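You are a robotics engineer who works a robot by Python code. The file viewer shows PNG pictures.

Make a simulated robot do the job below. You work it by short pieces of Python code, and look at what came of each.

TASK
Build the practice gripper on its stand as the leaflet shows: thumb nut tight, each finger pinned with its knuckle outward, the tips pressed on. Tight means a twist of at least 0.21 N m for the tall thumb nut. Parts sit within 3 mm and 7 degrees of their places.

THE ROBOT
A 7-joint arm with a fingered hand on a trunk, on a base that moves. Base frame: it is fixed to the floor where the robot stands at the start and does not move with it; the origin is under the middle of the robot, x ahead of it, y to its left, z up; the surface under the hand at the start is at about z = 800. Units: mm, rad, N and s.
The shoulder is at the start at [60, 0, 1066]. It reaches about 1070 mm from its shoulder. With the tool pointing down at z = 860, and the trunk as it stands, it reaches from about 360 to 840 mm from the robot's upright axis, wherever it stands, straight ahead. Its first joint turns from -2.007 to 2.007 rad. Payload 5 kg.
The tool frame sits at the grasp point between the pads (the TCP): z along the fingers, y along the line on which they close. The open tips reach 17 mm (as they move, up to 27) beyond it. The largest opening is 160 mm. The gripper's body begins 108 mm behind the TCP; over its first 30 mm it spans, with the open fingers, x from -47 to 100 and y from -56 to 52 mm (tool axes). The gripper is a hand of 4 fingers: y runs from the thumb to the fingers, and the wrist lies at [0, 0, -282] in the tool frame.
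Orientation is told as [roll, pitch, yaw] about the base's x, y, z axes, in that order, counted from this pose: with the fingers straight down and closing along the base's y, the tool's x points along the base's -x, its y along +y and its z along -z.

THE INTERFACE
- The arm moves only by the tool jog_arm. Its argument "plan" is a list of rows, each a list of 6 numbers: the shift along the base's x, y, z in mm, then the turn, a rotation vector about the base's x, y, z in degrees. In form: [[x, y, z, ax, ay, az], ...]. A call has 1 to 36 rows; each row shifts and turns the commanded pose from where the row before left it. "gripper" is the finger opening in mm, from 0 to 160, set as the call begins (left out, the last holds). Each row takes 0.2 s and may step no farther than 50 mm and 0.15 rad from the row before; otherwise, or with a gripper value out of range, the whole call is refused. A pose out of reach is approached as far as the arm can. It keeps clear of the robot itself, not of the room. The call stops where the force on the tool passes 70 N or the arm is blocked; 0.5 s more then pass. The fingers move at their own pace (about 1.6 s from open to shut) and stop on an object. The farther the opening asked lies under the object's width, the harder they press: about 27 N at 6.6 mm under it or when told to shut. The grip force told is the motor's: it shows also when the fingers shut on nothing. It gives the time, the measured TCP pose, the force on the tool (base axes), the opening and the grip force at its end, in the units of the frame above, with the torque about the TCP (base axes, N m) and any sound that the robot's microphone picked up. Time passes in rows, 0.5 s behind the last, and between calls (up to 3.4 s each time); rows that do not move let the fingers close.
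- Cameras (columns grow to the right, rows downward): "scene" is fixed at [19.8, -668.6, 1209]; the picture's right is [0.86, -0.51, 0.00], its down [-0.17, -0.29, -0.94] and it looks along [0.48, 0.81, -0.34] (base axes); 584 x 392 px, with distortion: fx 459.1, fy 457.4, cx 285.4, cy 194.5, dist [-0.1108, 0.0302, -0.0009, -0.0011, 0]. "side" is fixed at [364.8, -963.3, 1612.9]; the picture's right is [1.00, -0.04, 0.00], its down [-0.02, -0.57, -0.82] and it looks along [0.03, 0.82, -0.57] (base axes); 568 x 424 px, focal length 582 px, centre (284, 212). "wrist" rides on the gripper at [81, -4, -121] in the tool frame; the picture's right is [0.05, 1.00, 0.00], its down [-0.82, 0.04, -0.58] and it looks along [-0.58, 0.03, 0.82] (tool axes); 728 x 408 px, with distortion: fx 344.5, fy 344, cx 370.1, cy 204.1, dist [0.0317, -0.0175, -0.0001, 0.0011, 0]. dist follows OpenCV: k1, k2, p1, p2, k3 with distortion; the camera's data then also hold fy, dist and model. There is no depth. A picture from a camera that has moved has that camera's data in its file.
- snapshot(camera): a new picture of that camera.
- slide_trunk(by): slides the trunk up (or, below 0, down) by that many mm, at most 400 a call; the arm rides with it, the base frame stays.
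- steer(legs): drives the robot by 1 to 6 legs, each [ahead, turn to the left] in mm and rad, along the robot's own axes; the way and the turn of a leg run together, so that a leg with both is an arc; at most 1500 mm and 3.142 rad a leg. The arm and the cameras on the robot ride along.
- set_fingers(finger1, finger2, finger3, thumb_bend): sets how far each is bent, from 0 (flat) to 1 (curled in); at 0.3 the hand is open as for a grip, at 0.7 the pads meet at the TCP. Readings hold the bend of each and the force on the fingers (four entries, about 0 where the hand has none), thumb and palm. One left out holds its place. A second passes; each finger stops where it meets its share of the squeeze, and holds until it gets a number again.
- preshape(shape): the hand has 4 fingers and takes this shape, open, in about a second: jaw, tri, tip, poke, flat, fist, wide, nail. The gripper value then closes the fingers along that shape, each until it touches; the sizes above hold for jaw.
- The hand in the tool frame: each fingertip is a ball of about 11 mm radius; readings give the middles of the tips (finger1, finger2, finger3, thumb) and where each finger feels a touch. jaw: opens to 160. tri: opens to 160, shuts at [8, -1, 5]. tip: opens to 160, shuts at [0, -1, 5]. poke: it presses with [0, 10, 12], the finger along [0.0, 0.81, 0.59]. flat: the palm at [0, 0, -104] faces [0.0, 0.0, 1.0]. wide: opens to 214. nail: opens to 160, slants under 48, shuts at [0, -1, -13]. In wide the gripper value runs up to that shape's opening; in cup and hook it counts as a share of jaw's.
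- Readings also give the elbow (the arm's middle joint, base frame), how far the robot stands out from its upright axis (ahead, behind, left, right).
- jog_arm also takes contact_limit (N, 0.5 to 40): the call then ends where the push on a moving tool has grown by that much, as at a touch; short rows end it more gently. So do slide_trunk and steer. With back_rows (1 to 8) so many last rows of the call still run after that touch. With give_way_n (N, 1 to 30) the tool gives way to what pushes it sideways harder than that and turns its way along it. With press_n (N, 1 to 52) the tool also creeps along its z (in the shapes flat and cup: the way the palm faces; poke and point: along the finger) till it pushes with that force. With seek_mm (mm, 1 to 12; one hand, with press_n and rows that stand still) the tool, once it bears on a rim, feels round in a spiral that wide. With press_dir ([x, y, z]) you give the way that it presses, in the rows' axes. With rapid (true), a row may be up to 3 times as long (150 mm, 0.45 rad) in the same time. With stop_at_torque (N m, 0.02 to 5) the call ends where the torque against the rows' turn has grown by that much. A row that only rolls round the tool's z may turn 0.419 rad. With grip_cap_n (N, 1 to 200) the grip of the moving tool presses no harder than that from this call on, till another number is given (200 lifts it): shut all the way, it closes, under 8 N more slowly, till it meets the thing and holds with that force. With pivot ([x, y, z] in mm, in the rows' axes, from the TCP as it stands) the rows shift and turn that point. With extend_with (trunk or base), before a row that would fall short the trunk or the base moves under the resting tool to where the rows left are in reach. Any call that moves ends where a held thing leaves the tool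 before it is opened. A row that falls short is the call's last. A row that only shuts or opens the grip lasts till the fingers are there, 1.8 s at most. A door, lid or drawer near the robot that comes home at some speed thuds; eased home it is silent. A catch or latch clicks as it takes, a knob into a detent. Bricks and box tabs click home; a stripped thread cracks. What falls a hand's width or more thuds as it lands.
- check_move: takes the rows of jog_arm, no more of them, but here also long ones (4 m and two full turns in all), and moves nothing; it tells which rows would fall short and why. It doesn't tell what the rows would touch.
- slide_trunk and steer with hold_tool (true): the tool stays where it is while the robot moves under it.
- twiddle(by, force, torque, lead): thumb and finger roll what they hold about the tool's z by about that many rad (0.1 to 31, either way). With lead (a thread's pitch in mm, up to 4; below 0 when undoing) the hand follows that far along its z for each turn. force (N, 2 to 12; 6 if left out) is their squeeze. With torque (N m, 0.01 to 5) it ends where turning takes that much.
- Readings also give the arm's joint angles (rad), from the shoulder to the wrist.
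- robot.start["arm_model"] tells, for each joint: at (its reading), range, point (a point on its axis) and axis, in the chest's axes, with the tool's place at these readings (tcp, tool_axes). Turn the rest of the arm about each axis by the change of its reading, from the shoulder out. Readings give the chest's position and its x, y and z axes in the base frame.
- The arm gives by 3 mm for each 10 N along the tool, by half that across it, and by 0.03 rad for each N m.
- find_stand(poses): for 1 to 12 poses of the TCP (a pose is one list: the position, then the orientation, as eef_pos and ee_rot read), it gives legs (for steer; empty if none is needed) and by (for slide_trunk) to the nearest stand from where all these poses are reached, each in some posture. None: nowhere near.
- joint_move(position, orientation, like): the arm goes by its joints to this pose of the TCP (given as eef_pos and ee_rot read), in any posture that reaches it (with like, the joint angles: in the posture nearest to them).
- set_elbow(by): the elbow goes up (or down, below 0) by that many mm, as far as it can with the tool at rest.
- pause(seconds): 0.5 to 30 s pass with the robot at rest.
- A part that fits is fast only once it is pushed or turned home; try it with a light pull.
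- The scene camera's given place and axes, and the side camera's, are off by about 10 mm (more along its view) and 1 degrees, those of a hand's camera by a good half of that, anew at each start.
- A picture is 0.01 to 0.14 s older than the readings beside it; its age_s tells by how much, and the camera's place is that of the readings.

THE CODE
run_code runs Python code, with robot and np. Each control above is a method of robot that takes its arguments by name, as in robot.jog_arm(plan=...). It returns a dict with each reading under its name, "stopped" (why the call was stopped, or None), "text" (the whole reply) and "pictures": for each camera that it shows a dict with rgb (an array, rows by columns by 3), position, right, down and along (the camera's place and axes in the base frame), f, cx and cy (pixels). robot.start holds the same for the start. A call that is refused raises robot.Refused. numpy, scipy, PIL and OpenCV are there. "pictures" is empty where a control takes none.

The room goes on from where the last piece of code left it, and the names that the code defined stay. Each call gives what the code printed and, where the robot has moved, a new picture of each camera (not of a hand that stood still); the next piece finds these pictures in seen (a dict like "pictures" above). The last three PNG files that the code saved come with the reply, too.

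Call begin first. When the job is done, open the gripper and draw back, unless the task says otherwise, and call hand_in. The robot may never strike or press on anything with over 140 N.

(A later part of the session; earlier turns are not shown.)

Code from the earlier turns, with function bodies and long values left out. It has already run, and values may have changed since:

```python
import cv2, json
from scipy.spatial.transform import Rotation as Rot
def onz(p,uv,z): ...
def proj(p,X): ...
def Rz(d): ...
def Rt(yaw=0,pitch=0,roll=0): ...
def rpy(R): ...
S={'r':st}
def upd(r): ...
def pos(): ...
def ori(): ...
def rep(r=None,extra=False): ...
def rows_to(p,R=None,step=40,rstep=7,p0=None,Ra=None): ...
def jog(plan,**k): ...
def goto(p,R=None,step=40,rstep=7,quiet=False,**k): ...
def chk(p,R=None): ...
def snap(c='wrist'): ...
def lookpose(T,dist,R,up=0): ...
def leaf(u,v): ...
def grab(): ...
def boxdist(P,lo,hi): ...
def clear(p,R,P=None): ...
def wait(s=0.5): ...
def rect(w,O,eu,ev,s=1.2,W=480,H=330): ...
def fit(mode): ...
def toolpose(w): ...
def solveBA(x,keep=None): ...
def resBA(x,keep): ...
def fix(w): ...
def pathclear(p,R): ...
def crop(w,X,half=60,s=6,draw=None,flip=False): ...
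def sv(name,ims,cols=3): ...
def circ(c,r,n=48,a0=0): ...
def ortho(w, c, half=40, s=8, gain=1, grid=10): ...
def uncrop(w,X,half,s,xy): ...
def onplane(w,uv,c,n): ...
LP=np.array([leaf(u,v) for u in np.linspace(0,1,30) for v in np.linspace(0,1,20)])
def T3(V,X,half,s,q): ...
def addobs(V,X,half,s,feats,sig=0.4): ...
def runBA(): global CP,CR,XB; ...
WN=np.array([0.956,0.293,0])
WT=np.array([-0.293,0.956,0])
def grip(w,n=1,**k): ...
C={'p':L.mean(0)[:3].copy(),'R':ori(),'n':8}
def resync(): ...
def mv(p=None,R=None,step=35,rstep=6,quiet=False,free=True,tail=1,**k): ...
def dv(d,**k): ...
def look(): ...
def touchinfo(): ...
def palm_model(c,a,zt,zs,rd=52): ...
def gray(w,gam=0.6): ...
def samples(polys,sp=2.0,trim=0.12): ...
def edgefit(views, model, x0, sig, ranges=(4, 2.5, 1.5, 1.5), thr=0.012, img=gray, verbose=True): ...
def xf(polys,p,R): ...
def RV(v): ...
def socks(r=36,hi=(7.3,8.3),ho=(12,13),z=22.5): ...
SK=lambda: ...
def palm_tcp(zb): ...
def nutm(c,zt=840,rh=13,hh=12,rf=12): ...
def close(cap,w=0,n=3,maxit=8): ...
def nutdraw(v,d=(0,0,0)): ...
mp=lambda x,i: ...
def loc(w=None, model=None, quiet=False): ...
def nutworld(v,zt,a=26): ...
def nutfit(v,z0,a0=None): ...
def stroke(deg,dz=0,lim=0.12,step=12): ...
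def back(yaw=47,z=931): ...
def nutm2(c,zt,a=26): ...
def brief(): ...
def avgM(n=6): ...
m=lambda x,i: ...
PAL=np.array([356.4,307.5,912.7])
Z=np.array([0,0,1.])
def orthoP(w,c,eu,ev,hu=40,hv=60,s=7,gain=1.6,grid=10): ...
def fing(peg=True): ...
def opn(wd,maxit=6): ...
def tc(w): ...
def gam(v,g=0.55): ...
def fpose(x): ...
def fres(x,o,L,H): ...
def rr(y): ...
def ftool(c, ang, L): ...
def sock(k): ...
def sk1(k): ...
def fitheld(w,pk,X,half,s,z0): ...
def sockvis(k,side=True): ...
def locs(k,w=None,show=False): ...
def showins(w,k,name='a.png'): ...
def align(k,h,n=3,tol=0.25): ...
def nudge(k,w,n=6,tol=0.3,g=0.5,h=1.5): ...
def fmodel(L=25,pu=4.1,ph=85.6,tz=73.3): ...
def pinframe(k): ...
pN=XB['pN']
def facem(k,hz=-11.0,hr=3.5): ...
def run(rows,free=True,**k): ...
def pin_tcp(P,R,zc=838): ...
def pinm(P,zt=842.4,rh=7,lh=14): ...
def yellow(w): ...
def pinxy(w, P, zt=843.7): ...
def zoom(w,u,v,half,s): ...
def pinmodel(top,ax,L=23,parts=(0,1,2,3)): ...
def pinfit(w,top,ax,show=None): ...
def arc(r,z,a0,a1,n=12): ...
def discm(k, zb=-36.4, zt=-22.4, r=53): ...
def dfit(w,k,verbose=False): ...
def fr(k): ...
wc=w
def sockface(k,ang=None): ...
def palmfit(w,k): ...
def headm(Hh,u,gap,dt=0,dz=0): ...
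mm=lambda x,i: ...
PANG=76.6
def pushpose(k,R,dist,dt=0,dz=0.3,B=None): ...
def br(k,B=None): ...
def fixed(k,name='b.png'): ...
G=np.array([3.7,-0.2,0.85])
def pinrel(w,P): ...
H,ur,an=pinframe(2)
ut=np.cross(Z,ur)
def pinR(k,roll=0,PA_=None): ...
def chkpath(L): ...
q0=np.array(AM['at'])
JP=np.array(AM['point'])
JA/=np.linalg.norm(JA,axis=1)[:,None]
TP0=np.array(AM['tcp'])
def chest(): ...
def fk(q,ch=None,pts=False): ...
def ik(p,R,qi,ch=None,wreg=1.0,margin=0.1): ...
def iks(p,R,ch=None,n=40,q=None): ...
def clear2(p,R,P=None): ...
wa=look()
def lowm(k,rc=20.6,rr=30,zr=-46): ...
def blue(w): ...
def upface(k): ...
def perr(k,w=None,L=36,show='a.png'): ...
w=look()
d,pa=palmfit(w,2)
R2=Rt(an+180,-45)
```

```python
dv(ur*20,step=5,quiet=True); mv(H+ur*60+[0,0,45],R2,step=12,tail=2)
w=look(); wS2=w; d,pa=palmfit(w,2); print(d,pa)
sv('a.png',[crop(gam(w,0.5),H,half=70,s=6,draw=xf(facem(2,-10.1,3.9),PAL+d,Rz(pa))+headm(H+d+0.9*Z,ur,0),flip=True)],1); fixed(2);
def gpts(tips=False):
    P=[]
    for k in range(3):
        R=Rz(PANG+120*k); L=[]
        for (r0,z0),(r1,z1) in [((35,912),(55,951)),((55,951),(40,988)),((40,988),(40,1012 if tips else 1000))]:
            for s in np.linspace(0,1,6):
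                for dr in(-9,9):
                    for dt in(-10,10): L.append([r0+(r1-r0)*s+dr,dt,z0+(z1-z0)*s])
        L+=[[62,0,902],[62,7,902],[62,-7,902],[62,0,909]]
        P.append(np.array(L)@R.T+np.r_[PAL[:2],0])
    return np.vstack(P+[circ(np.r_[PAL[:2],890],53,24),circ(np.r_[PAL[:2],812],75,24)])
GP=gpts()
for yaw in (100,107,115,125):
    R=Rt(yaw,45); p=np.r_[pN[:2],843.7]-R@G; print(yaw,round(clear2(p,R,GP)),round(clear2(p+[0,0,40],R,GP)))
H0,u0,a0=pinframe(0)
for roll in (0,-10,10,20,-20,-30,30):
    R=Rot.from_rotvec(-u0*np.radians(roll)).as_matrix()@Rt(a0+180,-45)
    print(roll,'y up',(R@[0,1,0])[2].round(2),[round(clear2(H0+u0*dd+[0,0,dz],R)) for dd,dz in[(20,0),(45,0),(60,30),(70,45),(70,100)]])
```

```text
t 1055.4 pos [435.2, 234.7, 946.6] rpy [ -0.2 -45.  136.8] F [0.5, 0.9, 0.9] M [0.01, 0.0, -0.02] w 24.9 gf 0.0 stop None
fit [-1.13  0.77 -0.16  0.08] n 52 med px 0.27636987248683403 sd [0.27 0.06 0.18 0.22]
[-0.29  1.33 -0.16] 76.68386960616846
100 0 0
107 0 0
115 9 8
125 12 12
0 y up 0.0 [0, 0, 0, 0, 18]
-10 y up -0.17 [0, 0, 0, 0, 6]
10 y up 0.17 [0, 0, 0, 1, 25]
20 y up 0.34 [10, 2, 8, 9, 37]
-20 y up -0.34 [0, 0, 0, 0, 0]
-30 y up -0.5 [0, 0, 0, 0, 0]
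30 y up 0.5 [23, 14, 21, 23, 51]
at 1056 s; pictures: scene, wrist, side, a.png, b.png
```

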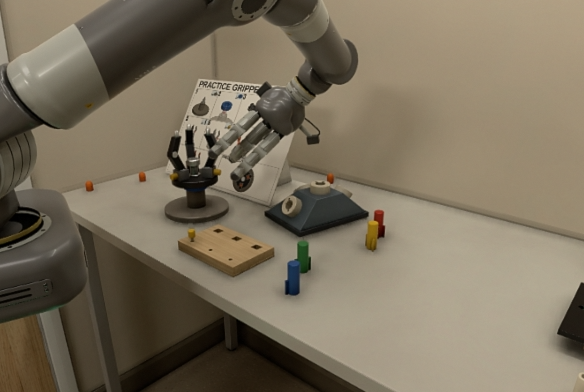

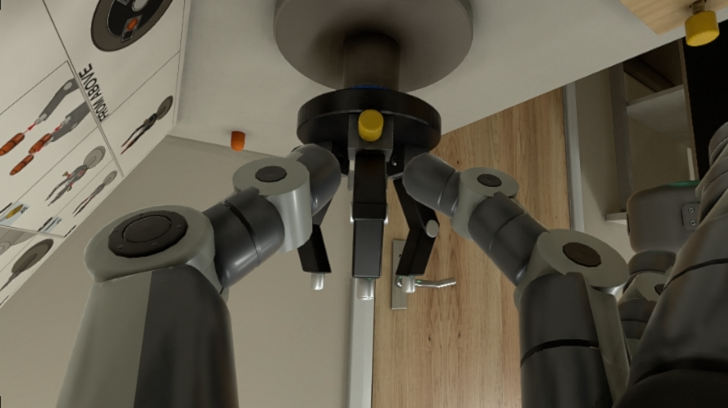

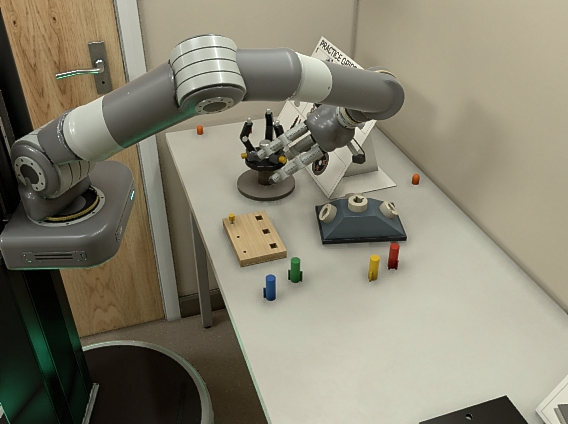

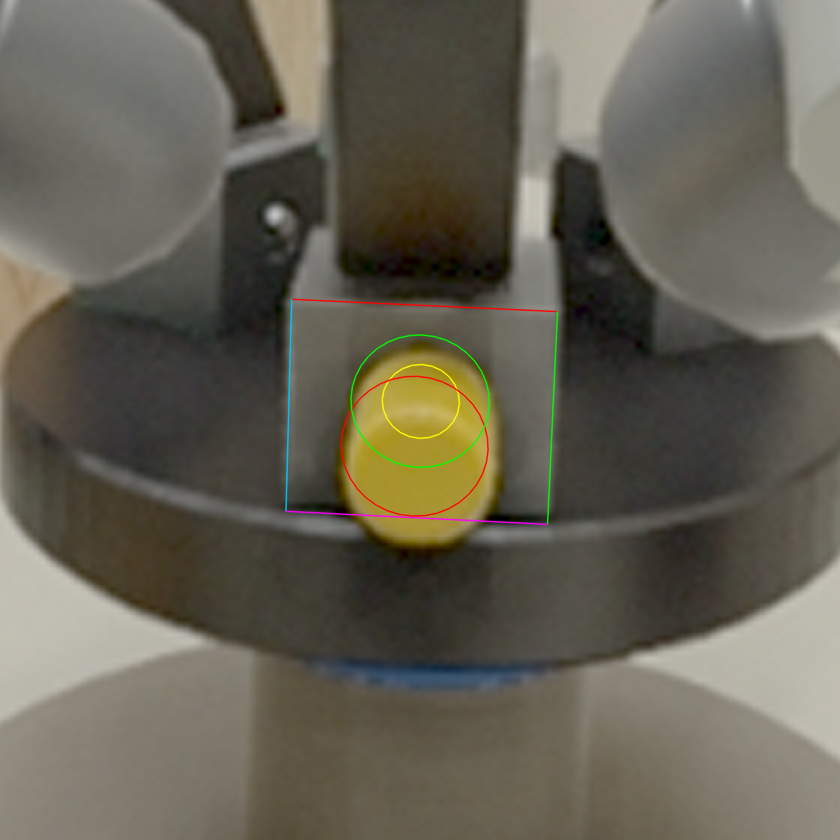

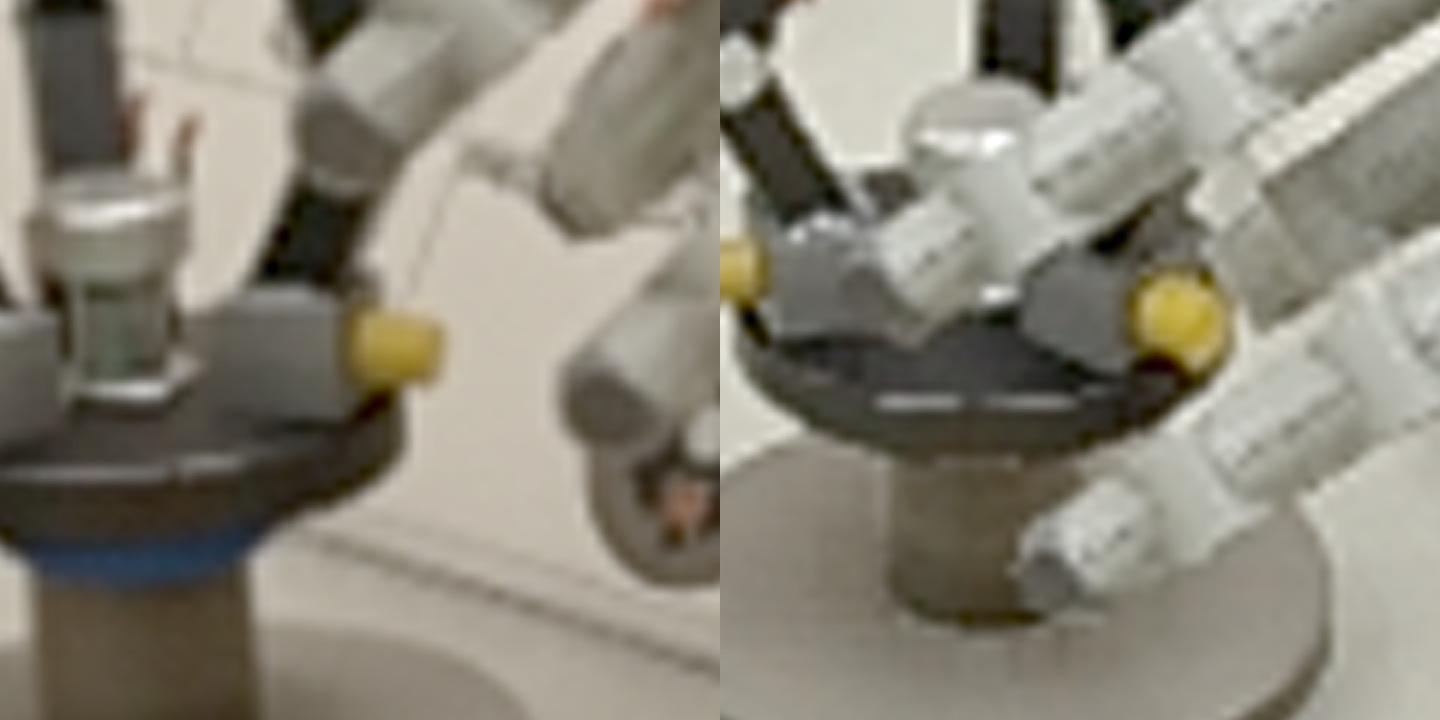

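```python
def capd(Q,a,b,r):
    a=np.array(a,float); b=np.array(b,float); s=np.clip((Q-a)@(b-a)/((b-a)@(b-a)),0,1); return np.linalg.norm(Q-a-s[:,None]*(b-a),axis=1).min()-r
def clear3(p,R,P=None,opened=False):
    P=LP if P is None else P
    Q=(P-p)@R; d={}
    tipy,tipz,my,mz=(125.6,-14.8,85,-62) if opened else (94.5,4.5,80,-52)
    d['idle']=min(min(capd(Q,[x,tipy,tipz],[x,my,mz],16),capd(Q,[x,my,mz],[x,35,-110],16)) for x in(-30,30))
    d['thumb']=min(capd(Q,[0,-40,-15],[0,-72,-58],22),capd(Q,[0,-72,-58],[0,-40,-115],24))
    d['body']=min(boxdist(Q,[-50,-58,-190],[50,55,-100]),capd(Q,[0,0,-170],[0,0,-300],52))
    d['cam']=boxdist(Q,[50,-25,-165],[105,25,-95])
    return {k:int(v) for k,v in d.items()}
for roll in (0,10,15,20):
    R=Rot.from_rotvec(-u0*np.radians(roll)).as_matrix()@Rt(a0+180,-45)
    print(roll,[clear3(H0+u0*dd+[0,0,dz],R,opened=o) for dd,dz,o in[(45,0,0),(22,0,1),(70,45,0)]])
for yaw in (107,115,125,140,150):
    R=Rt(yaw,45); p=np.r_[pN[:2],843.7]-R@G; print(yaw,clear3(p,R,GP))
def chat(x,y,h=0,dz=0): return (np.array([x-1.5,y,1068.8+dz]),Rz(h))
def follow(q,L,ch,n=6):
    p0,R0_=fk(q,ch); out=[]
    for p,R in L:
        rv=Rot.from_matrix(R@R0_.T).as_rotvec()
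        for s in np.linspace(0,1,n+1)[1:]:
            q,e=ik(p0+(p-p0)*s,Rot.from_rotvec(rv*s).as_matrix()@R0_,q,ch,wreg=2,margin=0.03)
        p0,R0_=p,R; out.append((q.round(2),round(e,1)))
    return out
qn=np.array(S['r']['joint angles']); print(qn)
for bx in (-97,-200):
  for yaw in (140,150):
    R=Rt(yaw,45); p=np.r_[pN[:2],843.7]-R@G
    print(bx,yaw,follow(qn,[(np.array([400,80,1040.]),Rt(150,0)),(p+[0,0,80],R),(p,R)],chat(bx,0))[1:])
```

```text
0 [{'idle': 7, 'thumb': 122, 'body': 43, 'cam': 28}, {'idle': -1, 'thumb': 132, 'body': 54, 'cam': 39}, {'idle': 19, 'thumb': 133, 'body': 55, 'cam': 40}]
10 [{'idle': 14, 'thumb': 119, 'body': 53, 'cam': 30}, {'idle': 7, 'thumb': 129, 'body': 63, 'cam': 41}, {'idle': 26, 'thumb': 131, 'body': 65, 'cam': 42}]
15 [{'idle': 18, 'thumb': 117, 'body': 58, 'cam': 31}, {'idle': 15, 'thumb': 128, 'body': 68, 'cam': 42}, {'idle': 30, 'thumb': 129, 'body': 69, 'cam': 43}]
20 [{'idle': 22, 'thumb': 115, 'body': 63, 'cam': 32}, {'idle': 21, 'thumb': 126, 'body': 73, 'cam': 43}, {'idle': 34, 'thumb': 127, 'body': 74, 'cam': 44}]
107 {'idle': 97, 'thumb': 42, 'body': 9, 'cam': 81}
115 {'idle': 113, 'thumb': 42, 'body': 28, 'cam': 88}
125 {'idle': 131, 'thumb': 42, 'body': 50, 'cam': 98}
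140 {'idle': 156, 'thumb': 46, 'body': 77, 'cam': 114}
150 {'idle': 167, 'thumb': 54, 'body': 90, 'cam': 123}
[ 0.45  0.96  1.    1.47 -0.55  1.66  2.27]
-97 140 [(array([ 0.69, -0.28,  1.39,  2.45, -0.67,  0.87,  2.97]), np.float64(82.1)), (array([ 1.08, -0.28,  1.69,  2.54, -0.52,  0.58,  2.97]), np.float64(114.1))]
-97 150 [(array([ 0.5 , -0.28,  1.21,  2.53, -0.71,  0.73,  2.97]), np.float64(73.8)), (array([ 1.08, -0.28,  1.74,  2.54, -0.59,  0.53,  2.97]), np.float64(106.2))]
-200 140 [(array([-1.92,  0.73, -1.36,  2.36, -0.28,  0.5 ,  2.97]), np.float64(1.8)), (array([-1.79,  0.91, -1.15,  2.38, -0.  ,  0.31,  2.97]), np.float64(0.0))]
-200 150 [(array([-1.92,  0.67, -1.37,  2.44, -0.35,  0.31,  2.97]), np.float64(12.7)), (array([-1.81,  0.86, -1.16,  2.47, -0.03,  0.09,  2.97]), np.float64(0.0))]
at 1056 s; pictures: none, as the robot has not moved
```

```python
sd=snap('side'); sc=snap('scene')
def nt(P): P=np.array(P).ravel(); return np.round([P[0],P[1],P[:2]@WN[:2],P[:2]@WT[:2]])
for nm,w,uv,z in [('edge',wS2,(200,140),802),('edge',wS2,(280,156),802),('leafBL',wS2,(172,135),802),('tipA',wS2,(237,133),802),('corner side',sd,(165,133),802),('tip side',sd,(199.5,133),802),('corner scene',sc,(49,196),802),('tipC',sc,(89,190),802),('tipA',sc,(142,180),802),('edge sc',sc,(120,178),802)]:
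    print(nm,nt(onz(w,uv,z)))
def orange(w):
    f=w['rgb'].astype(np.float32); return cv2.GaussianBlur((f[...,0]-1.6*f[...,1])/(f.sum(2)+30),(0,0),0.5)
def blobs(w,thr=0.1):
    m=(orange(w)>thr).astype(np.uint8); n,l,st,c=cv2.connectedComponentsWithStats(m)
    return [(c[i].round(1),st[i,4]) for i in range(1,n) if st[i,4]>12]
for nm,w in [('wS2',wS2),('wc',wc),('wa',wa),('sc',sc),('sd',sd)]:
    print(nm,[(b[0],b[1],nt(onz(w,b[0],813))) for b in blobs(w)])
```

```text
edge [327. 689. 514. 563.]
edge [203. 655. 386. 567.]
leafBL [362. 702. 552. 565.]
tipA [308. 611. 473. 494.]
corner side [ 68. 644. 254. 596.]
tip side [173. 640. 353. 561.]
corner scene [ 52. 616. 230. 574.]
tipC [155. 611. 328. 539.]
tipA [306. 625. 476. 507.]
edge sc [254. 678. 442. 574.]
wS2 [(array([131.9,  24. ]), np.int32(47), array([484., 432., 589., 271.])), (array([237. , 139.4]), np.int32(171), array([309., 606., 473., 489.])), (array([  8.3, 145.7]), np.int32(87), array([519., 957., 777., 763.])), (array([ 38.1, 145.7]), np.int32(63), array([487., 912., 733., 729.])), (array([ 17.9, 167.7]), np.int32(29), array([ 493., 1165.,  813.,  969.]))]
wc [(array([716.7,  91.2]), np.int32(646), array([305., 603., 469., 487.])), (array([ 41.5, 129.7]), np.int32(1042), array([ 668.,  -43.,  626., -237.])), (array([388. , 228.2]), np.int32(26), array([1679.,  812., 1843.,  285.]))]
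wa [(array([121.8,   2.5]), np.int32(44), array([492., 399., 587., 237.])), (array([123.6,  31. ]), np.int32(39), array([481., 432., 586., 272.])), (array([220.2, 141.7]), np.int32(173), array([310., 603., 473., 485.])), (array([ 22.8, 150.4]), np.int32(49), array([466., 931., 718., 753.])), (array([  2.2, 171.3]), np.int32(19), array([ 463., 1184.,  789.,  997.]))]
sc [(array([141.9, 177.1]), np.int32(30), array([305., 617., 473., 501.])), (array([330.1, 178.5]), np.int32(34), array([762., 328., 824.,  91.])), (array([ 89.1, 186.3]), np.int32(34), array([157., 610., 329., 537.])), (array([379.4, 222.5]), np.int32(170), array([ 668.,   16.,  643., -180.]))]
sd [(array([199.8, 130.6]), np.int32(19), array([175., 634., 353., 555.])), (array([415.3, 180. ]), np.int32(37), array([762., 325., 824.,  87.])), (array([393.2, 255.9]), np.int32(199), array([ 643.,   14.,  618., -175.]))]
at 1056 s; pictures: none, as the robot has not moved
```

```python
def fkax(q,ch=None):
    cp,cR=ch or chest(); R=cR.copy(); t=cp.copy(); P=[];A=[]
    for i in range(7):
        Ri=Rot.from_rotvec(JA[i]*(q[i]-q0[i])).as_matrix()
        P.append(R@JP[i]+t); A.append(R@JA[i])
        t=t+R@(JP[i]-Ri@JP[i]); R=R@Ri
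    return np.array(P),np.array(A),R@TP0+t
qn=np.array(S['r']['joint angles']); P,A,tp=fkax(qn); Wc=P[5]
def sph(w,c,r):
    e1,e2=np.array(w['right']),np.array(w['down']); a=np.linspace(0,2*np.pi,40); return c+r*(np.outer(np.cos(a),e1)+np.outer(np.sin(a),e2))
sv('a.png',[crop(w,Wc,half=110,s=4,draw=[np.array([P[4],Wc,tp]),np.array([Wc,Wc+100*A[5]]),sph(w,Wc,60),sph(w,Wc,100)]) for w in (sc,sd)],2)
```

```text
at 1056 s; pictures: a.png
```

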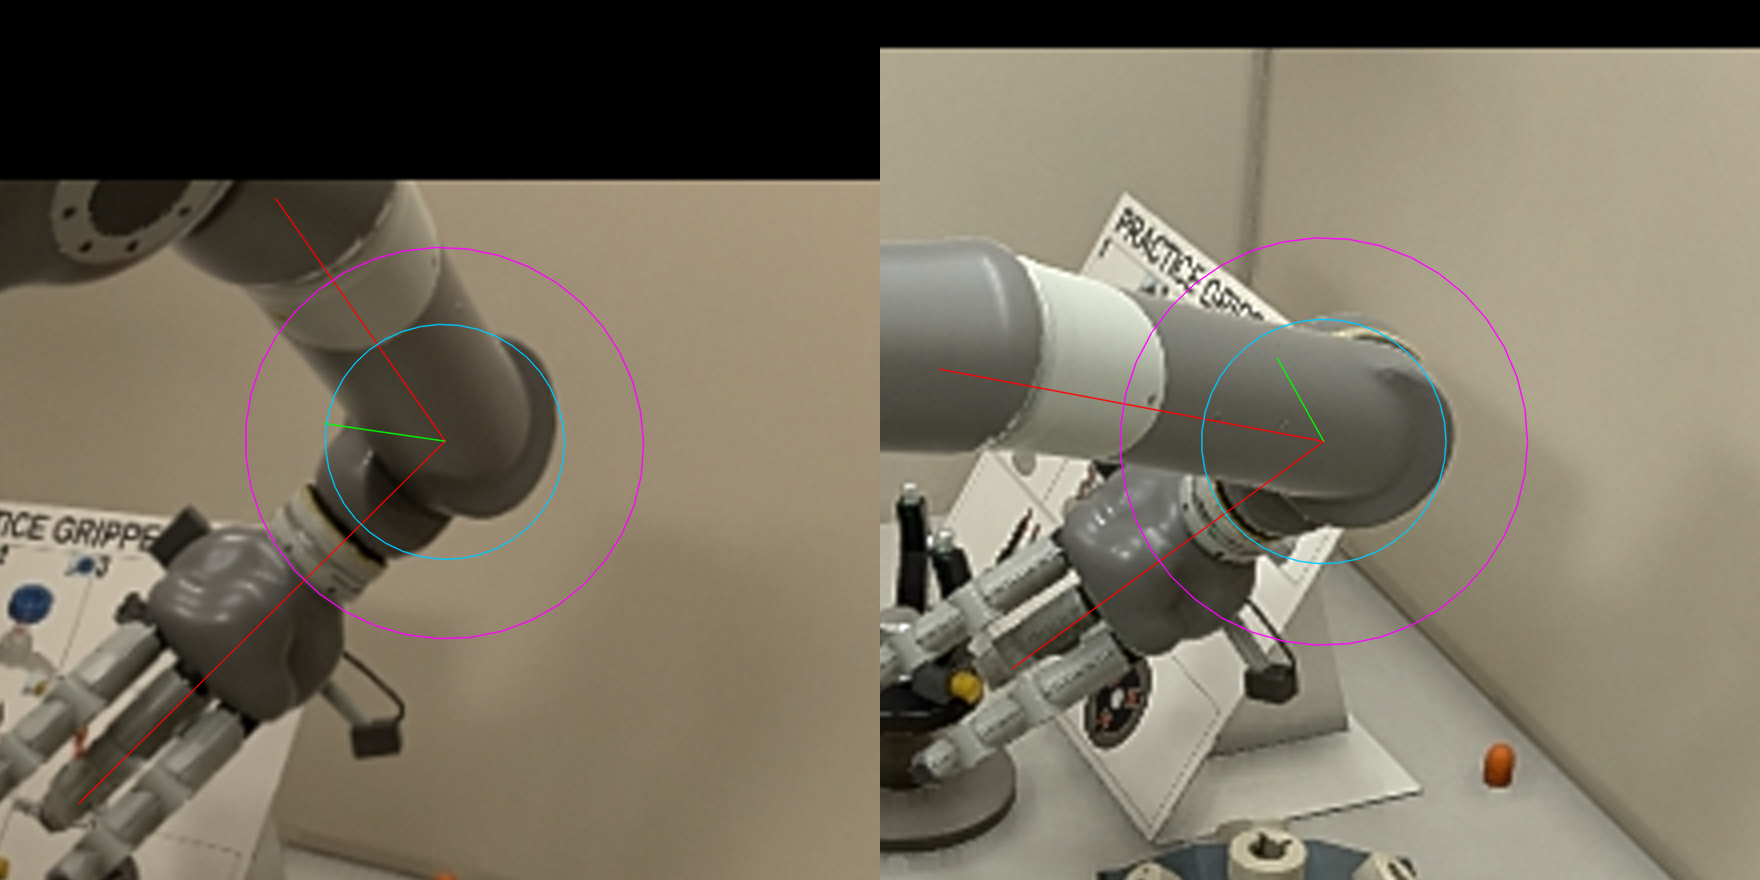

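```python
BE=50; PA3=np.array([-np.sin(np.radians(BE)),0,np.cos(np.radians(BE))]); G3=np.array([0,-0.2,4.6])-5.3*PA3
for yaw in (114,118,122):
    R=Rt(yaw,BE); p=np.r_[pN[:2],843.7]-R@G3; print(yaw,clear3(p,R,GP),follow(qn,[(np.array([430,60,1040.]),Rt(140,0)),(np.array([430,60,1040.]),Rt(-120,0)),(np.array([430,60,1040.]),Rt(-30,0)),(np.array([430,60,1040.]),Rt(60,0))],chat(-97,0))[-1:] if yaw==114 else '')
def wall(p,R): return int(565-70-(p-282*R[:,2])[:2]@WT[:2])
def R0k(roll,be=BE): return Rot.from_rotvec(-u0*np.radians(roll)).as_matrix()@Rt(a0+180,-be)
for roll in (8,12,16):
    R=R0k(roll); print(roll,[(clear3(H0+u0*dd+[0,0,dz],R,opened=o),wall(H0+u0*dd+[0,0,dz],R)) for dd,dz,o in[(45,0,0),(22,0,1),(60,40,0)]])
qa=np.array([0.627, 0.384, 1.353, 2.248, -1.606, 1.791, -2.723])
for yaw in (114,118):
    R=Rt(yaw,BE); p=np.r_[pN[:2],843.7]-R@G3
    for bx in (-246,-200): print(yaw,bx,follow(qa,[(p+[0,0,60],R),(p,R)],chat(bx,0)))
R=R0k(12)
route=[(np.array([250,120,1000.]),Rt(70,10)),(np.array([230,250,1060.]),Rt(0,0)),(np.array([270,400,1060.]),Rt(-80,-15)),(H0+u0*60+[-40,10,110],R),(H0+u0*55+[0,0,35],R),(H0+u0*45,R),(H0+u0*20,R)]
qb=np.array([0.826, 0.29, 1.115, 1.843, -0.679, 1.4, -2.5])
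for b in [(-200,0),(-150,0),(-97,0),(-97,80)]:
    print(b); 
    for o in follow(qb,route,chat(*b)): print('  ',o)
```

```text
114 {'idle': 110, 'thumb': 38, 'body': 26, 'cam': 77} [(array([ 1.  ,  0.8 ,  1.67,  1.84, -1.34,  1.75, -2.33]), np.float64(0.0))]
118 {'idle': 118, 'thumb': 39, 'body': 35, 'cam': 82} 
122 {'idle': 125, 'thumb': 40, 'body': 44, 'cam': 88} 
8 [({'idle': 13, 'thumb': 119, 'body': 44, 'cam': 23}, 25), ({'idle': 4, 'thumb': 129, 'body': 55, 'cam': 33}, 45), ({'idle': 26, 'thumb': 132, 'body': 58, 'cam': 36}, 13)]
12 [({'idle': 16, 'thumb': 118, 'body': 48, 'cam': 23}, 19), ({'idle': 8, 'thumb': 128, 'body': 58, 'cam': 34}, 39), ({'idle': 29, 'thumb': 131, 'body': 61, 'cam': 37}, 6)]
16 [({'idle': 19, 'thumb': 116, 'body': 51, 'cam': 24}, 13), ({'idle': 14, 'thumb': 126, 'body': 62, 'cam': 34}, 33), ({'idle': 32, 'thumb': 129, 'body': 65, 'cam': 37}, 0)]
114 -246 [(array([ 0.03,  0.78,  0.93,  1.98, -1.95,  1.97, -2.65]), np.float64(0.0)), (array([-0.01,  0.91,  0.87,  1.97, -2.02,  1.94, -2.54]), np.float64(0.0))]
114 -200 [(array([ 0.03,  0.75,  0.98,  2.09, -1.91,  1.97, -2.56]), np.float64(0.0)), (array([-0.02,  0.88,  0.9 ,  2.08, -1.99,  1.95, -2.44]), np.float64(0.0))]
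118 -246 [(array([ 0.05,  0.76,  0.94,  2.03, -1.97,  1.93, -2.64]), np.float64(0.0)), (array([ 0.  ,  0.89,  0.88,  2.02, -2.05,  1.9 , -2.54]), np.float64(0.0))]
118 -200 [(array([ 0.05,  0.73,  1.  ,  2.14, -1.93,  1.94, -2.56]), np.float64(0.0)), (array([-0.01,  0.87,  0.91,  2.13, -2.01,  1.92, -2.44]), np.float64(0.0))]
(-200, 0)
   (array([ 0.66,  0.26,  1.18,  2.  , -0.79,  1.42, -2.51]), np.float64(0.0))
   (array([ 0.42,  0.15,  1.1 ,  1.88, -0.55,  1.42, -1.25]), np.float64(0.0))
   (array([-0.44,  0.6 ,  0.68,  1.29, -1.15,  1.94,  0.31]), np.float64(0.0))
   (array([-1.1 ,  1.21, -0.74,  0.52, -1.27,  2.83, -0.37]), np.float64(39.2))
   (array([-0.98,  1.37, -0.68,  0.34, -1.27,  2.83, -0.35]), np.float64(35.1))
   (array([-0.96,  1.43, -0.66,  0.3 , -1.27,  2.83, -0.32]), np.float64(25.9))
   (array([-0.95,  1.42, -0.67,  0.34, -1.27,  2.83, -0.33]), np.float64(9.0))
(-150, 0)
   (array([ 0.83,  0.02,  1.28,  2.13, -0.54,  1.34, -2.65]), np.float64(0.0))
   (array([ 0.86, -0.22,  1.38,  1.99, -0.17,  1.42, -1.55]), np.float64(0.0))
   (array([ 1.71, -0.28,  2.54,  1.66, -0.48,  1.54,  0.22]), np.float64(52.5))
   (array([ 1.65, -0.28,  2.54,  1.75, -0.81,  1.64,  0.7 ]), np.float64(221.7))
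   (array([ 1.71, -0.28,  2.54,  1.87, -0.74,  1.4 ,  0.79]), np.float64(249.9))
   (array([ 1.71, -0.28,  2.54,  1.93, -0.7 ,  1.32,  0.84]), np.float64(255.9))
   (array([ 1.72, -0.28,  2.54,  1.95, -0.72,  1.33,  0.83]), np.float64(241.3))
(-97, 0)
   (array([ 0.72, -0.27,  1.09,  2.26, -0.26,  1.33, -2.89]), np.float64(0.0))
   (array([ 0.44, -0.28,  1.02,  2.1 , -0.15,  1.43, -1.51]), np.float64(0.0))
   (array([ 1.63, -0.28,  2.54,  1.67, -0.5 ,  1.61,  0.26]), np.float64(31.2))
   (array([ 1.59, -0.28,  2.54,  1.76, -0.81,  1.73,  0.72]), np.float64(202.2))
   (array([ 1.65, -0.28,  2.54,  1.89, -0.72,  1.47,  0.82]), np.float64(229.3))
   (array([ 1.65, -0.28,  2.54,  1.95, -0.69,  1.38,  0.86]), np.float64(235.5))
   (array([ 1.66, -0.28,  2.54,  1.97, -0.7 ,  1.4 ,  0.86]), np.float64(220.7))
(-97, 80)
   (array([ 0.43, -0.24,  0.62,  2.33, -0.37,  1.29, -2.97]), np.float64(0.0))
   (array([-0.1 , -0.28,  0.38,  2.22, -0.29,  1.41, -1.54]), np.float64(0.0))
   (array([-0.32,  0.24,  0.7 ,  1.76, -0.84,  1.69,  0.42]), np.float64(0.0))
   (array([-0.86,  0.82,  0.17,  1.16, -1.6 ,  2.61,  0.29]), np.float64(0.0))
   (array([-0.76,  0.94,  0.25,  1.15, -1.54,  2.42,  0.47]), np.float64(0.0))
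   (array([-0.72,  0.97,  0.31,  1.2 , -1.51,  2.32,  0.6 ]), np.float64(0.0))
   (array([-0.67,  0.92,  0.34,  1.32, -1.48,  2.25,  0.68]), np.float64(0.0))
at 1056 s; pictures: none, as the robot has not moved
```

```python
def R0k(roll,be=BE): return Rot.from_rotvec(-u0*np.radians(roll)).as_matrix()@Rt(a0+180,-(90-be))
for roll in (10,14,18):
    R=R0k(roll); print(roll,(R@PA3).round(2),[(clear3(H0+u0*dd+[0,0,dz],R,opened=o),wall(H0+u0*dd+[0,0,dz],R)) for dd,dz,o in[(45,0,0),(22,0,1),(60,40,0)]])
R=R0k(14)
route=[(np.array([390,260,1100.]),Rt(40,0)),(np.array([340,350,1100.]),Rt(-50,0)),(H0+u0*50+[-30,8,170],Rt(-100,-20)),(H0+u0*60+[-10,3,110],R),(H0+u0*55+[0,0,35],R),(H0+u0*45,R),(H0+u0*20,R)]
qb=np.array([0.6, 0.29, 0.6, 1.843, -0.679, 1.4, -1.9])
for o in follow(qb,route,chat(-24,96,28.6)): print('  ',o)
print([(clear3(p,R),wall(p,R)) for p,R in route])
P0=np.array([430,60,1040.])
L=[(H+ur*90+[0,-20,110],R2),(P0,Rt(140,0)),(P0,Rt(-120,0)),(P0,Rt(-30,0)),(P0,Rt(60,0))]
r=chkpath(L)
if 'every row is in reach' in r['text']:
    for p,R in L: mv(p,R,step=30,rstep=8,quiet=True)
    rep(); upd(robot.steer(legs=[[-105,0]])); resync(); rep(extra=True)
```

```text
10 [-0.23 -0.97  0.  ] [({'idle': 14, 'thumb': 120, 'body': 60, 'cam': 37}, 49), ({'idle': 9, 'thumb': 130, 'body': 71, 'cam': 48}, 69), ({'idle': 27, 'thumb': 133, 'body': 74, 'cam': 51}, 36)]
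14 [-0.23 -0.97  0.  ] [({'idle': 18, 'thumb': 119, 'body': 64, 'cam': 39}, 42), ({'idle': 15, 'thumb': 129, 'body': 75, 'cam': 49}, 62), ({'idle': 31, 'thumb': 132, 'body': 78, 'cam': 52}, 29)]
18 [-0.23 -0.97 -0.  ] [({'idle': 21, 'thumb': 117, 'body': 69, 'cam': 40}, 34), ({'idle': 19, 'thumb': 128, 'body': 80, 'cam': 51}, 54), ({'idle': 34, 'thumb': 131, 'body': 82, 'cam': 53}, 21)]
   (array([ 0.72, -0.12,  0.53,  1.97, -0.38,  1.52, -2.42]), np.float64(0.0))
   (array([ 0.82, -0.17,  0.85,  1.97, -0.31,  1.53, -0.66]), np.float64(0.0))
   (array([ 0.39,  0.34,  0.91,  1.69, -1.01,  1.92,  0.65]), np.float64(0.0))
   (array([ 0.02,  0.61,  0.67,  1.58, -1.46,  2.24,  0.81]), np.float64(0.0))
   (array([ 0.05,  0.72,  0.69,  1.64, -1.43,  2.07,  0.99]), np.float64(0.0))
   (array([ 0.08,  0.77,  0.7 ,  1.69, -1.43,  1.99,  1.09]), np.float64(0.0))
   (array([ 0.13,  0.73,  0.73,  1.78, -1.41,  1.94,  1.12]), np.float64(0.0))
[({'idle': 229, 'thumb': 213, 'body': 237, 'cam': 320}, 360), ({'idle': 154, 'thumb': 275, 'body': 251, 'cam': 301}, 260), ({'idle': 113, 'thumb': 233, 'body': 184, 'cam': 174}, 118), ({'idle': 73, 'thumb': 175, 'body': 121, 'cam': 95}, 23), ({'idle': 30, 'thumb': 132, 'body': 78, 'cam': 52}, 33), ({'idle': 18, 'thumb': 119, 'body': 64, 'cam': 39}, 42), ({'idle': 29, 'thumb': 130, 'body': 76, 'cam': 50}, 63)]
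20 every row is in reach
fingertips at the last pose, as now bent (base frame): [[307.0, 95.0, 1055.0], [410.0, 71.0, 1033.0], [336.0, 148.0, 1055.0], [452.0, 46.0, 1034.0]]
t 1067.6 pos [430.0, 58.0, 1039.5] rpy [ 0.5 -0.2 60. ] F [0.1, -0.3, -0.2] M [-0.02, 0.01, 0.01] w 24.9 gf 0.0 stop None
t 1069.0 pos [323.5, 60.7, 1040.0] rpy [ 0.5 -0.1 59.9] F [0.0, -0.5, 0.2] M [-0.03, -0.03, -0.01] w 24.9 gf 0.0 stop None
clock: 1069.0
eef_pos: [323.5, 60.7, 1040.0]
ee_rot: [0.008, -0.001, 1.045]
force: [0.0, -0.5, 0.2]
moment: [-0.03, -0.03, -0.01]
width: 24.9
finger_force: 0.0
shape: tip
bend: [0.02, 0.64, 0.02, 0.64]
finger forces: [0.0, 0.1, 0.1, 0.1, 0.0, 0.0]
fingertips: [[30.1, 123.8, -15.8], [0.0, 23.2, 6.2], [-30.8, 124.8, -14.9], [0.2, -26.8, 5.6]]
joint angles: [1.0, 0.813, 1.672, 1.836, -1.351, 1.761, -2.328]
elbow: [41.6, -212.6, 1338.5]
trunk travel left (down, up): [-678.0, 312.0]
robot x, y, heading: [-203.8, -3.0, -0.0]
stands out: [604.0, 302.0, 345.0, 345.0]
chest position: [-204.2, -0.2, 1069.2]
chest axes: [[1.0, -0.0002, 0.0005], [0.0002, 1.0, -0.0001], [-0.0005, 0.0001, 1.0]]
at 1069 s; pictures: scene, wrist, side
```

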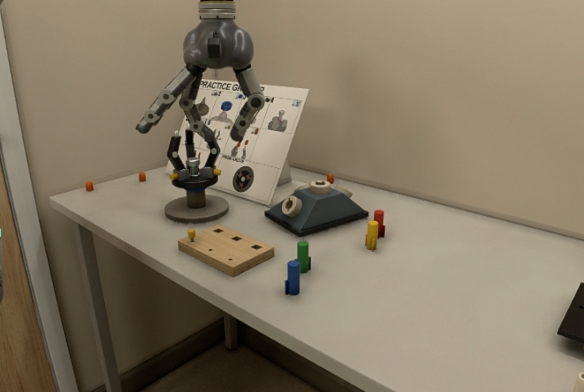

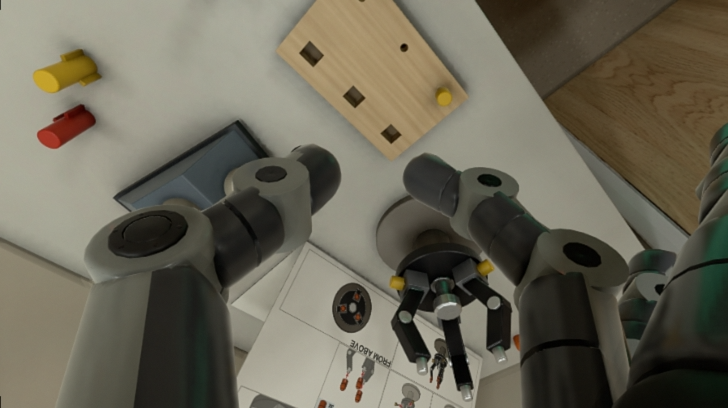

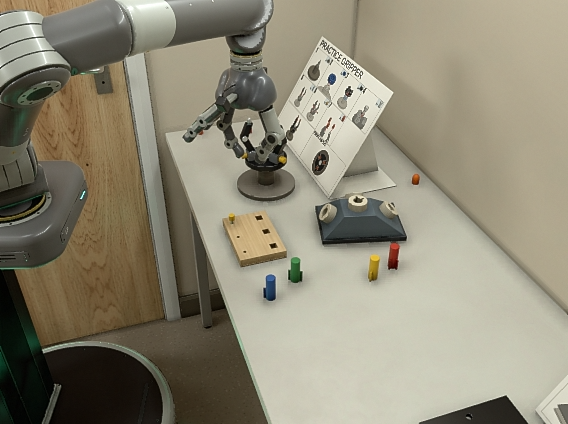

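```python
Rp=Rt(118,BE); pN=np.array([276.1,121.8,0])
pp=np.r_[pN[:2],843.7]-Rp@G3
L=[(np.array([290,40,1020.]),Rt(85,40)),(np.array([275,70,960.]),Rp),(pp+[0,0,50],Rp),(pp,Rp)]
r=chkpath(L); print([clear3(p,R,GP,True) for p,R in L])
if 'every row is in reach' in r['text']:
    for p,R in L[:2]: mv(p,R,step=25,rstep=6,quiet=True)
    mv(*L[2],step=15,contact_limit=4); opn(30)
    w=look(); x=pinxy(w,pN); print(S['r']['joint angles'])
    sv('a.png',[crop(w,np.r_[pN[:2],843],half=40,s=8,draw=pinm(x))],1)
```

```text
7 every row is in reach
fingertips at the last pose, as now bent (base frame): [[169.0, 59.0, 874.0], [257.0, 110.0, 838.0], [150.0, 93.0, 828.0], [300.0, 133.0, 838.0]]
[{'idle': 161, 'thumb': 172, 'body': 143, 'cam': 247}, {'idle': 162, 'thumb': 105, 'body': 80, 'cam': 168}, {'idle': 114, 'thumb': 42, 'body': 35, 'cam': 94}, {'idle': 118, 'thumb': 39, 'body': 35, 'cam': 82}]
t 1076.8 pos [274.5, 124.4, 890.6] rpy [ -0.1  50.1 117.9] F [-0.7, 0.2, -0.6] M [-0.01, -0.02, -0.01] w 24.9 gf 0.2 stop None
t 1078.0 pos [274.7, 124.1, 890.6] rpy [  0.   49.9 117.9] F [-1.0, -0.4, 0.2] M [-0.01, -0.02, -0.02] w 28.3 gf 0.1 stop None
['mean force: [0.04, -0.05, 0.02]', 'width: 28.3', 'finger_force: 0.1', 'finger forces: [0.0, 0.1, 0.0, 0.0, 0.0, 0.0]', 'fingertips: [[30.1, 123.8, -15.8], [0.3, 24.4, 6.2], [-30.8, 124.8, -14.9], [-0.2, -28.0, 4.2]]']
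fit [276.17 122.48] n 36 med px 0.18380503254640748 sd [0.05 0.05]
[0.08, 0.806, 1.04, 2.129, -2.019, 2.016, -2.569]
at 1079 s; pictures: scene, wrist, side, a.png
```

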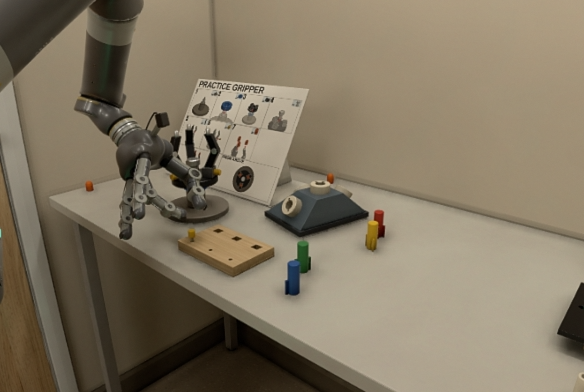

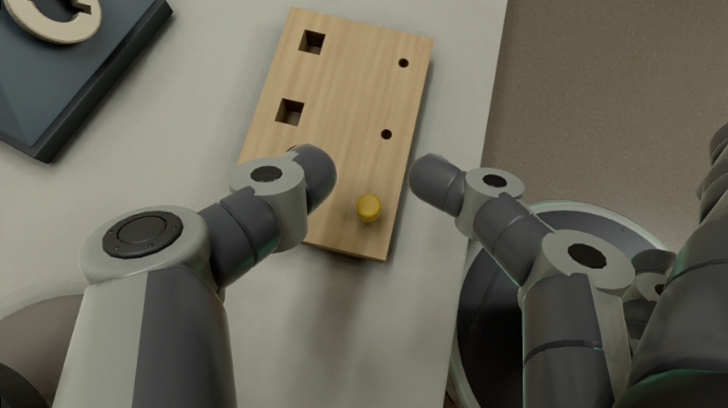

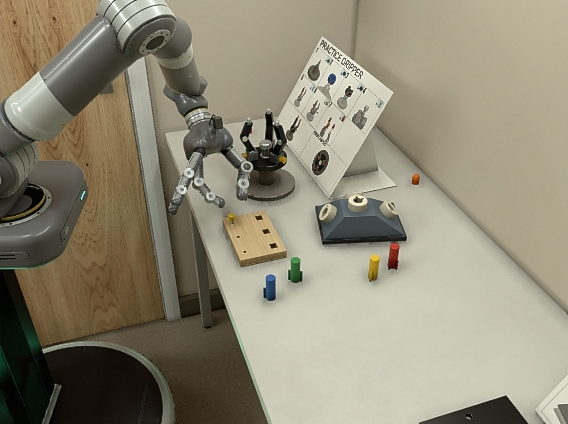

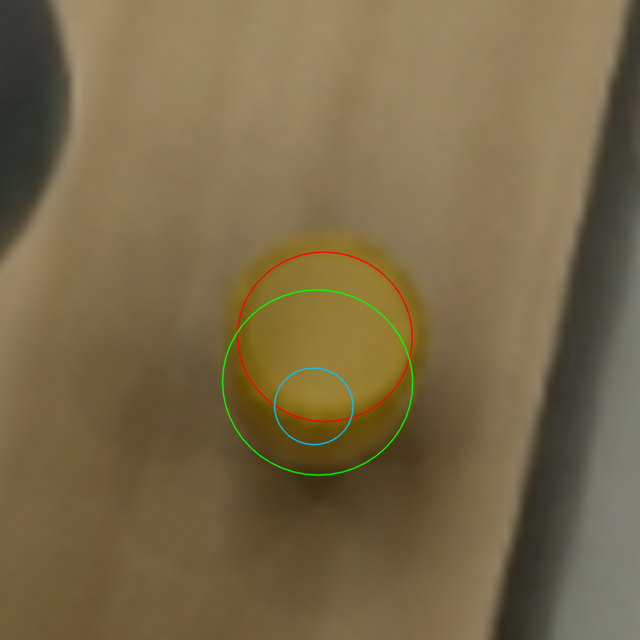

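```python
G=G3
mv(np.r_[276.1,122.2,843.7+14]-Rp@G,Rp,step=9,tail=2,contact_limit=4)
w=look(); x,e=pinrel(w,pN)
dv([0.6*e[0],0.6*e[1],-14],step=3.5,tail=2,contact_limit=3)
w=look(); x,e=pinrel(w,pN)
sv('a.png',[crop(tc(w),G,half=50,s=8,draw=pinmodel(G,PA3))],1)
```

```text
t 1080.5 pos [275.0, 125.3, 856.4] rpy [  0.   49.9 117.9] F [0.3, -0.2, 0.3] M [0.03, 0.0, 0.0] w 28.3 gf 0.0 stop None
fit [276.13 121.68] n 35 med px 0.13278123637575026 sd [0.04 0.04]
top in tool [-6.98  0.38 10.09] world err [ -0.65  -0.02 -14.17]
t 1082.6 pos [273.5, 125.6, 841.9] rpy [  0.   49.9 117.9] F [0.5, -0.7, -0.4] M [-0.01, 0.01, 0.0] w 28.3 gf 0.1 stop None
fit [276.27 122.08] n 36 med px 0.291890025144999 sd [0.04 0.05]
top in tool [4.12 0.28 1.28] world err [-0.38 -0.32 -0.01]
at 1083 s; pictures: scene, wrist, side, a.png
```

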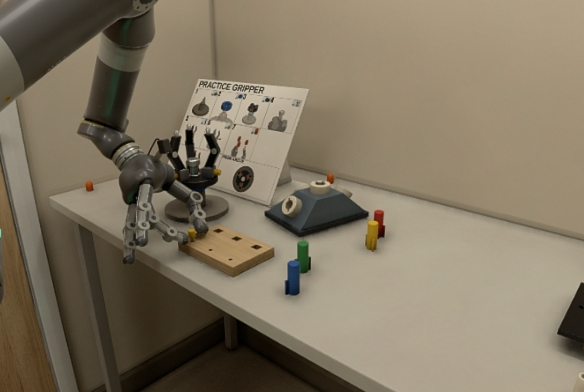

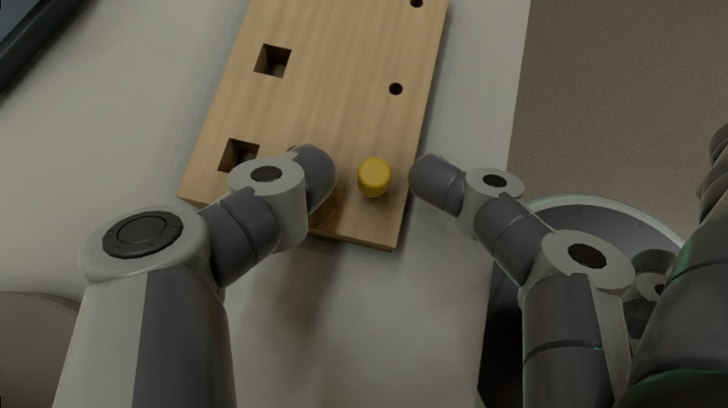

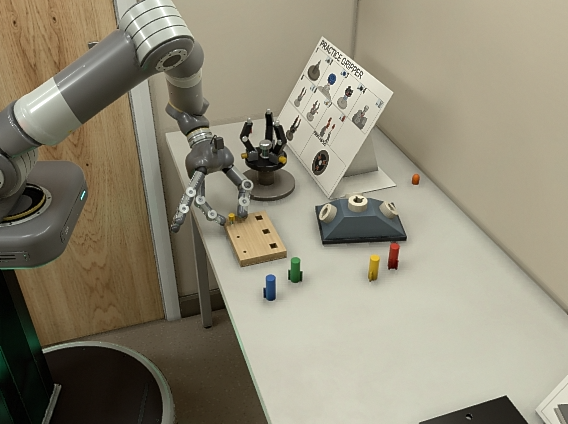

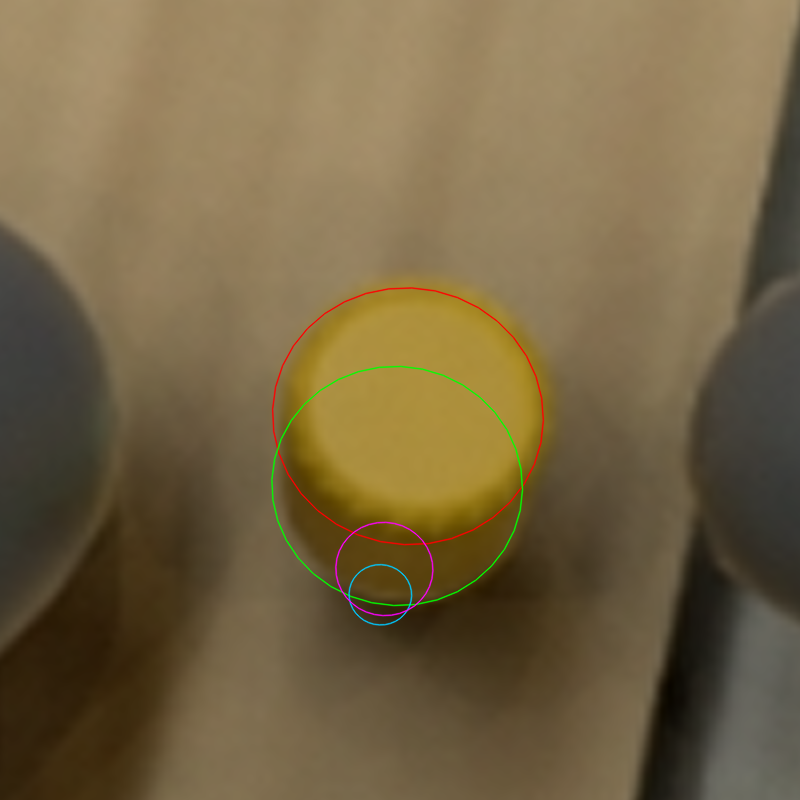

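```python
close(11)
for i in range(3): dv([0,0,7],step=3.5,quiet=True); 
rep(); dv([0,0,20],step=8); touchinfo()
dv([-15,-40,30],step=12)
w1=look()
t,a=pinfit(w1,G,PA3); print(t,a)
sv('a.png',[crop(gam(tc(w1),0.7),t,half=30,s=12,draw=pinmodel(t,a,L=25)),crop(gam(tc(w1),0.7),t,half=30,s=12)],2)
sd=snap('side');sc=snap('scene')
sv('b.png',[zoom(gam(sc),*proj(sc,C['p'])[0],30,12),zoom(gam(sd),*proj(sd,C['p'])[0],30,12)],2)
```

```text
t 1085.2 pos [273.6, 125.5, 842.0] rpy [  0.   49.9 117.9] F [-0.4, -0.6, 0.0] M [0.03, 0.05, 0.01] w 10.4 gf 11.1 stop None
['mean force: [0.09, 0.1, 0.07]', 'width: 10.4', 'finger_force: 11.1', 'finger forces: [0.0, 9.7, 0.0, 0.0, 9.5, 0.0]', 'fingertips: [[29.5, 100.0, 1.7], [0.6, 15.2, 6.5], [-29.8, 101.1, 1.7], [-0.3, -15.9, 3.5]]', 'touch: [-, [0.6, 8.2, 5.0], -, [0.6, -6.0, 4.1]]']
t 1087.7 pos [274.0, 126.2, 862.8] rpy [  0.   49.9 117.9] F [-1.2, -0.1, -0.8] M [0.03, -0.01, 0.01] w 10.4 gf 11.4 stop None
t 1088.7 pos [273.8, 126.5, 883.2] rpy [  0.   49.9 117.9] F [-0.2, 0.2, -0.7] M [-0.04, -0.01, -0.04] w 10.4 gf 10.8 stop None
['width: 10.4', 'finger_force: 10.8', 'finger forces: [0.0, 9.5, 0.0, 0.1, 9.6, 0.0]', 'fingertips: [[29.3, 95.4, 4.2], [0.6, 15.2, 6.5], [-30.3, 93.9, 5.4], [-0.3, -15.9, 3.5]]', 'touch: [-, [0.1, 8.1, 5.0], -, [-0.1, -5.9, 4.0]]']
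t 1090.2 pos [260.1, 85.5, 911.8] rpy [ -0.1  49.9 117.9] F [0.0, 0.3, 1.0] M [0.02, -0.02, 0.0] w 10.4 gf 10.8 stop None
fit [-0.4   1.22  0.15  1.61 -1.72] n 19 med px 0.1195712007326905 sd [0.35 0.18 0.7  0.96 1.07]
[3.69 1.02 0.99] [-0.75 -0.03  0.66]
at 1091 s; pictures: scene, wrist, side, a.png, b.png
```

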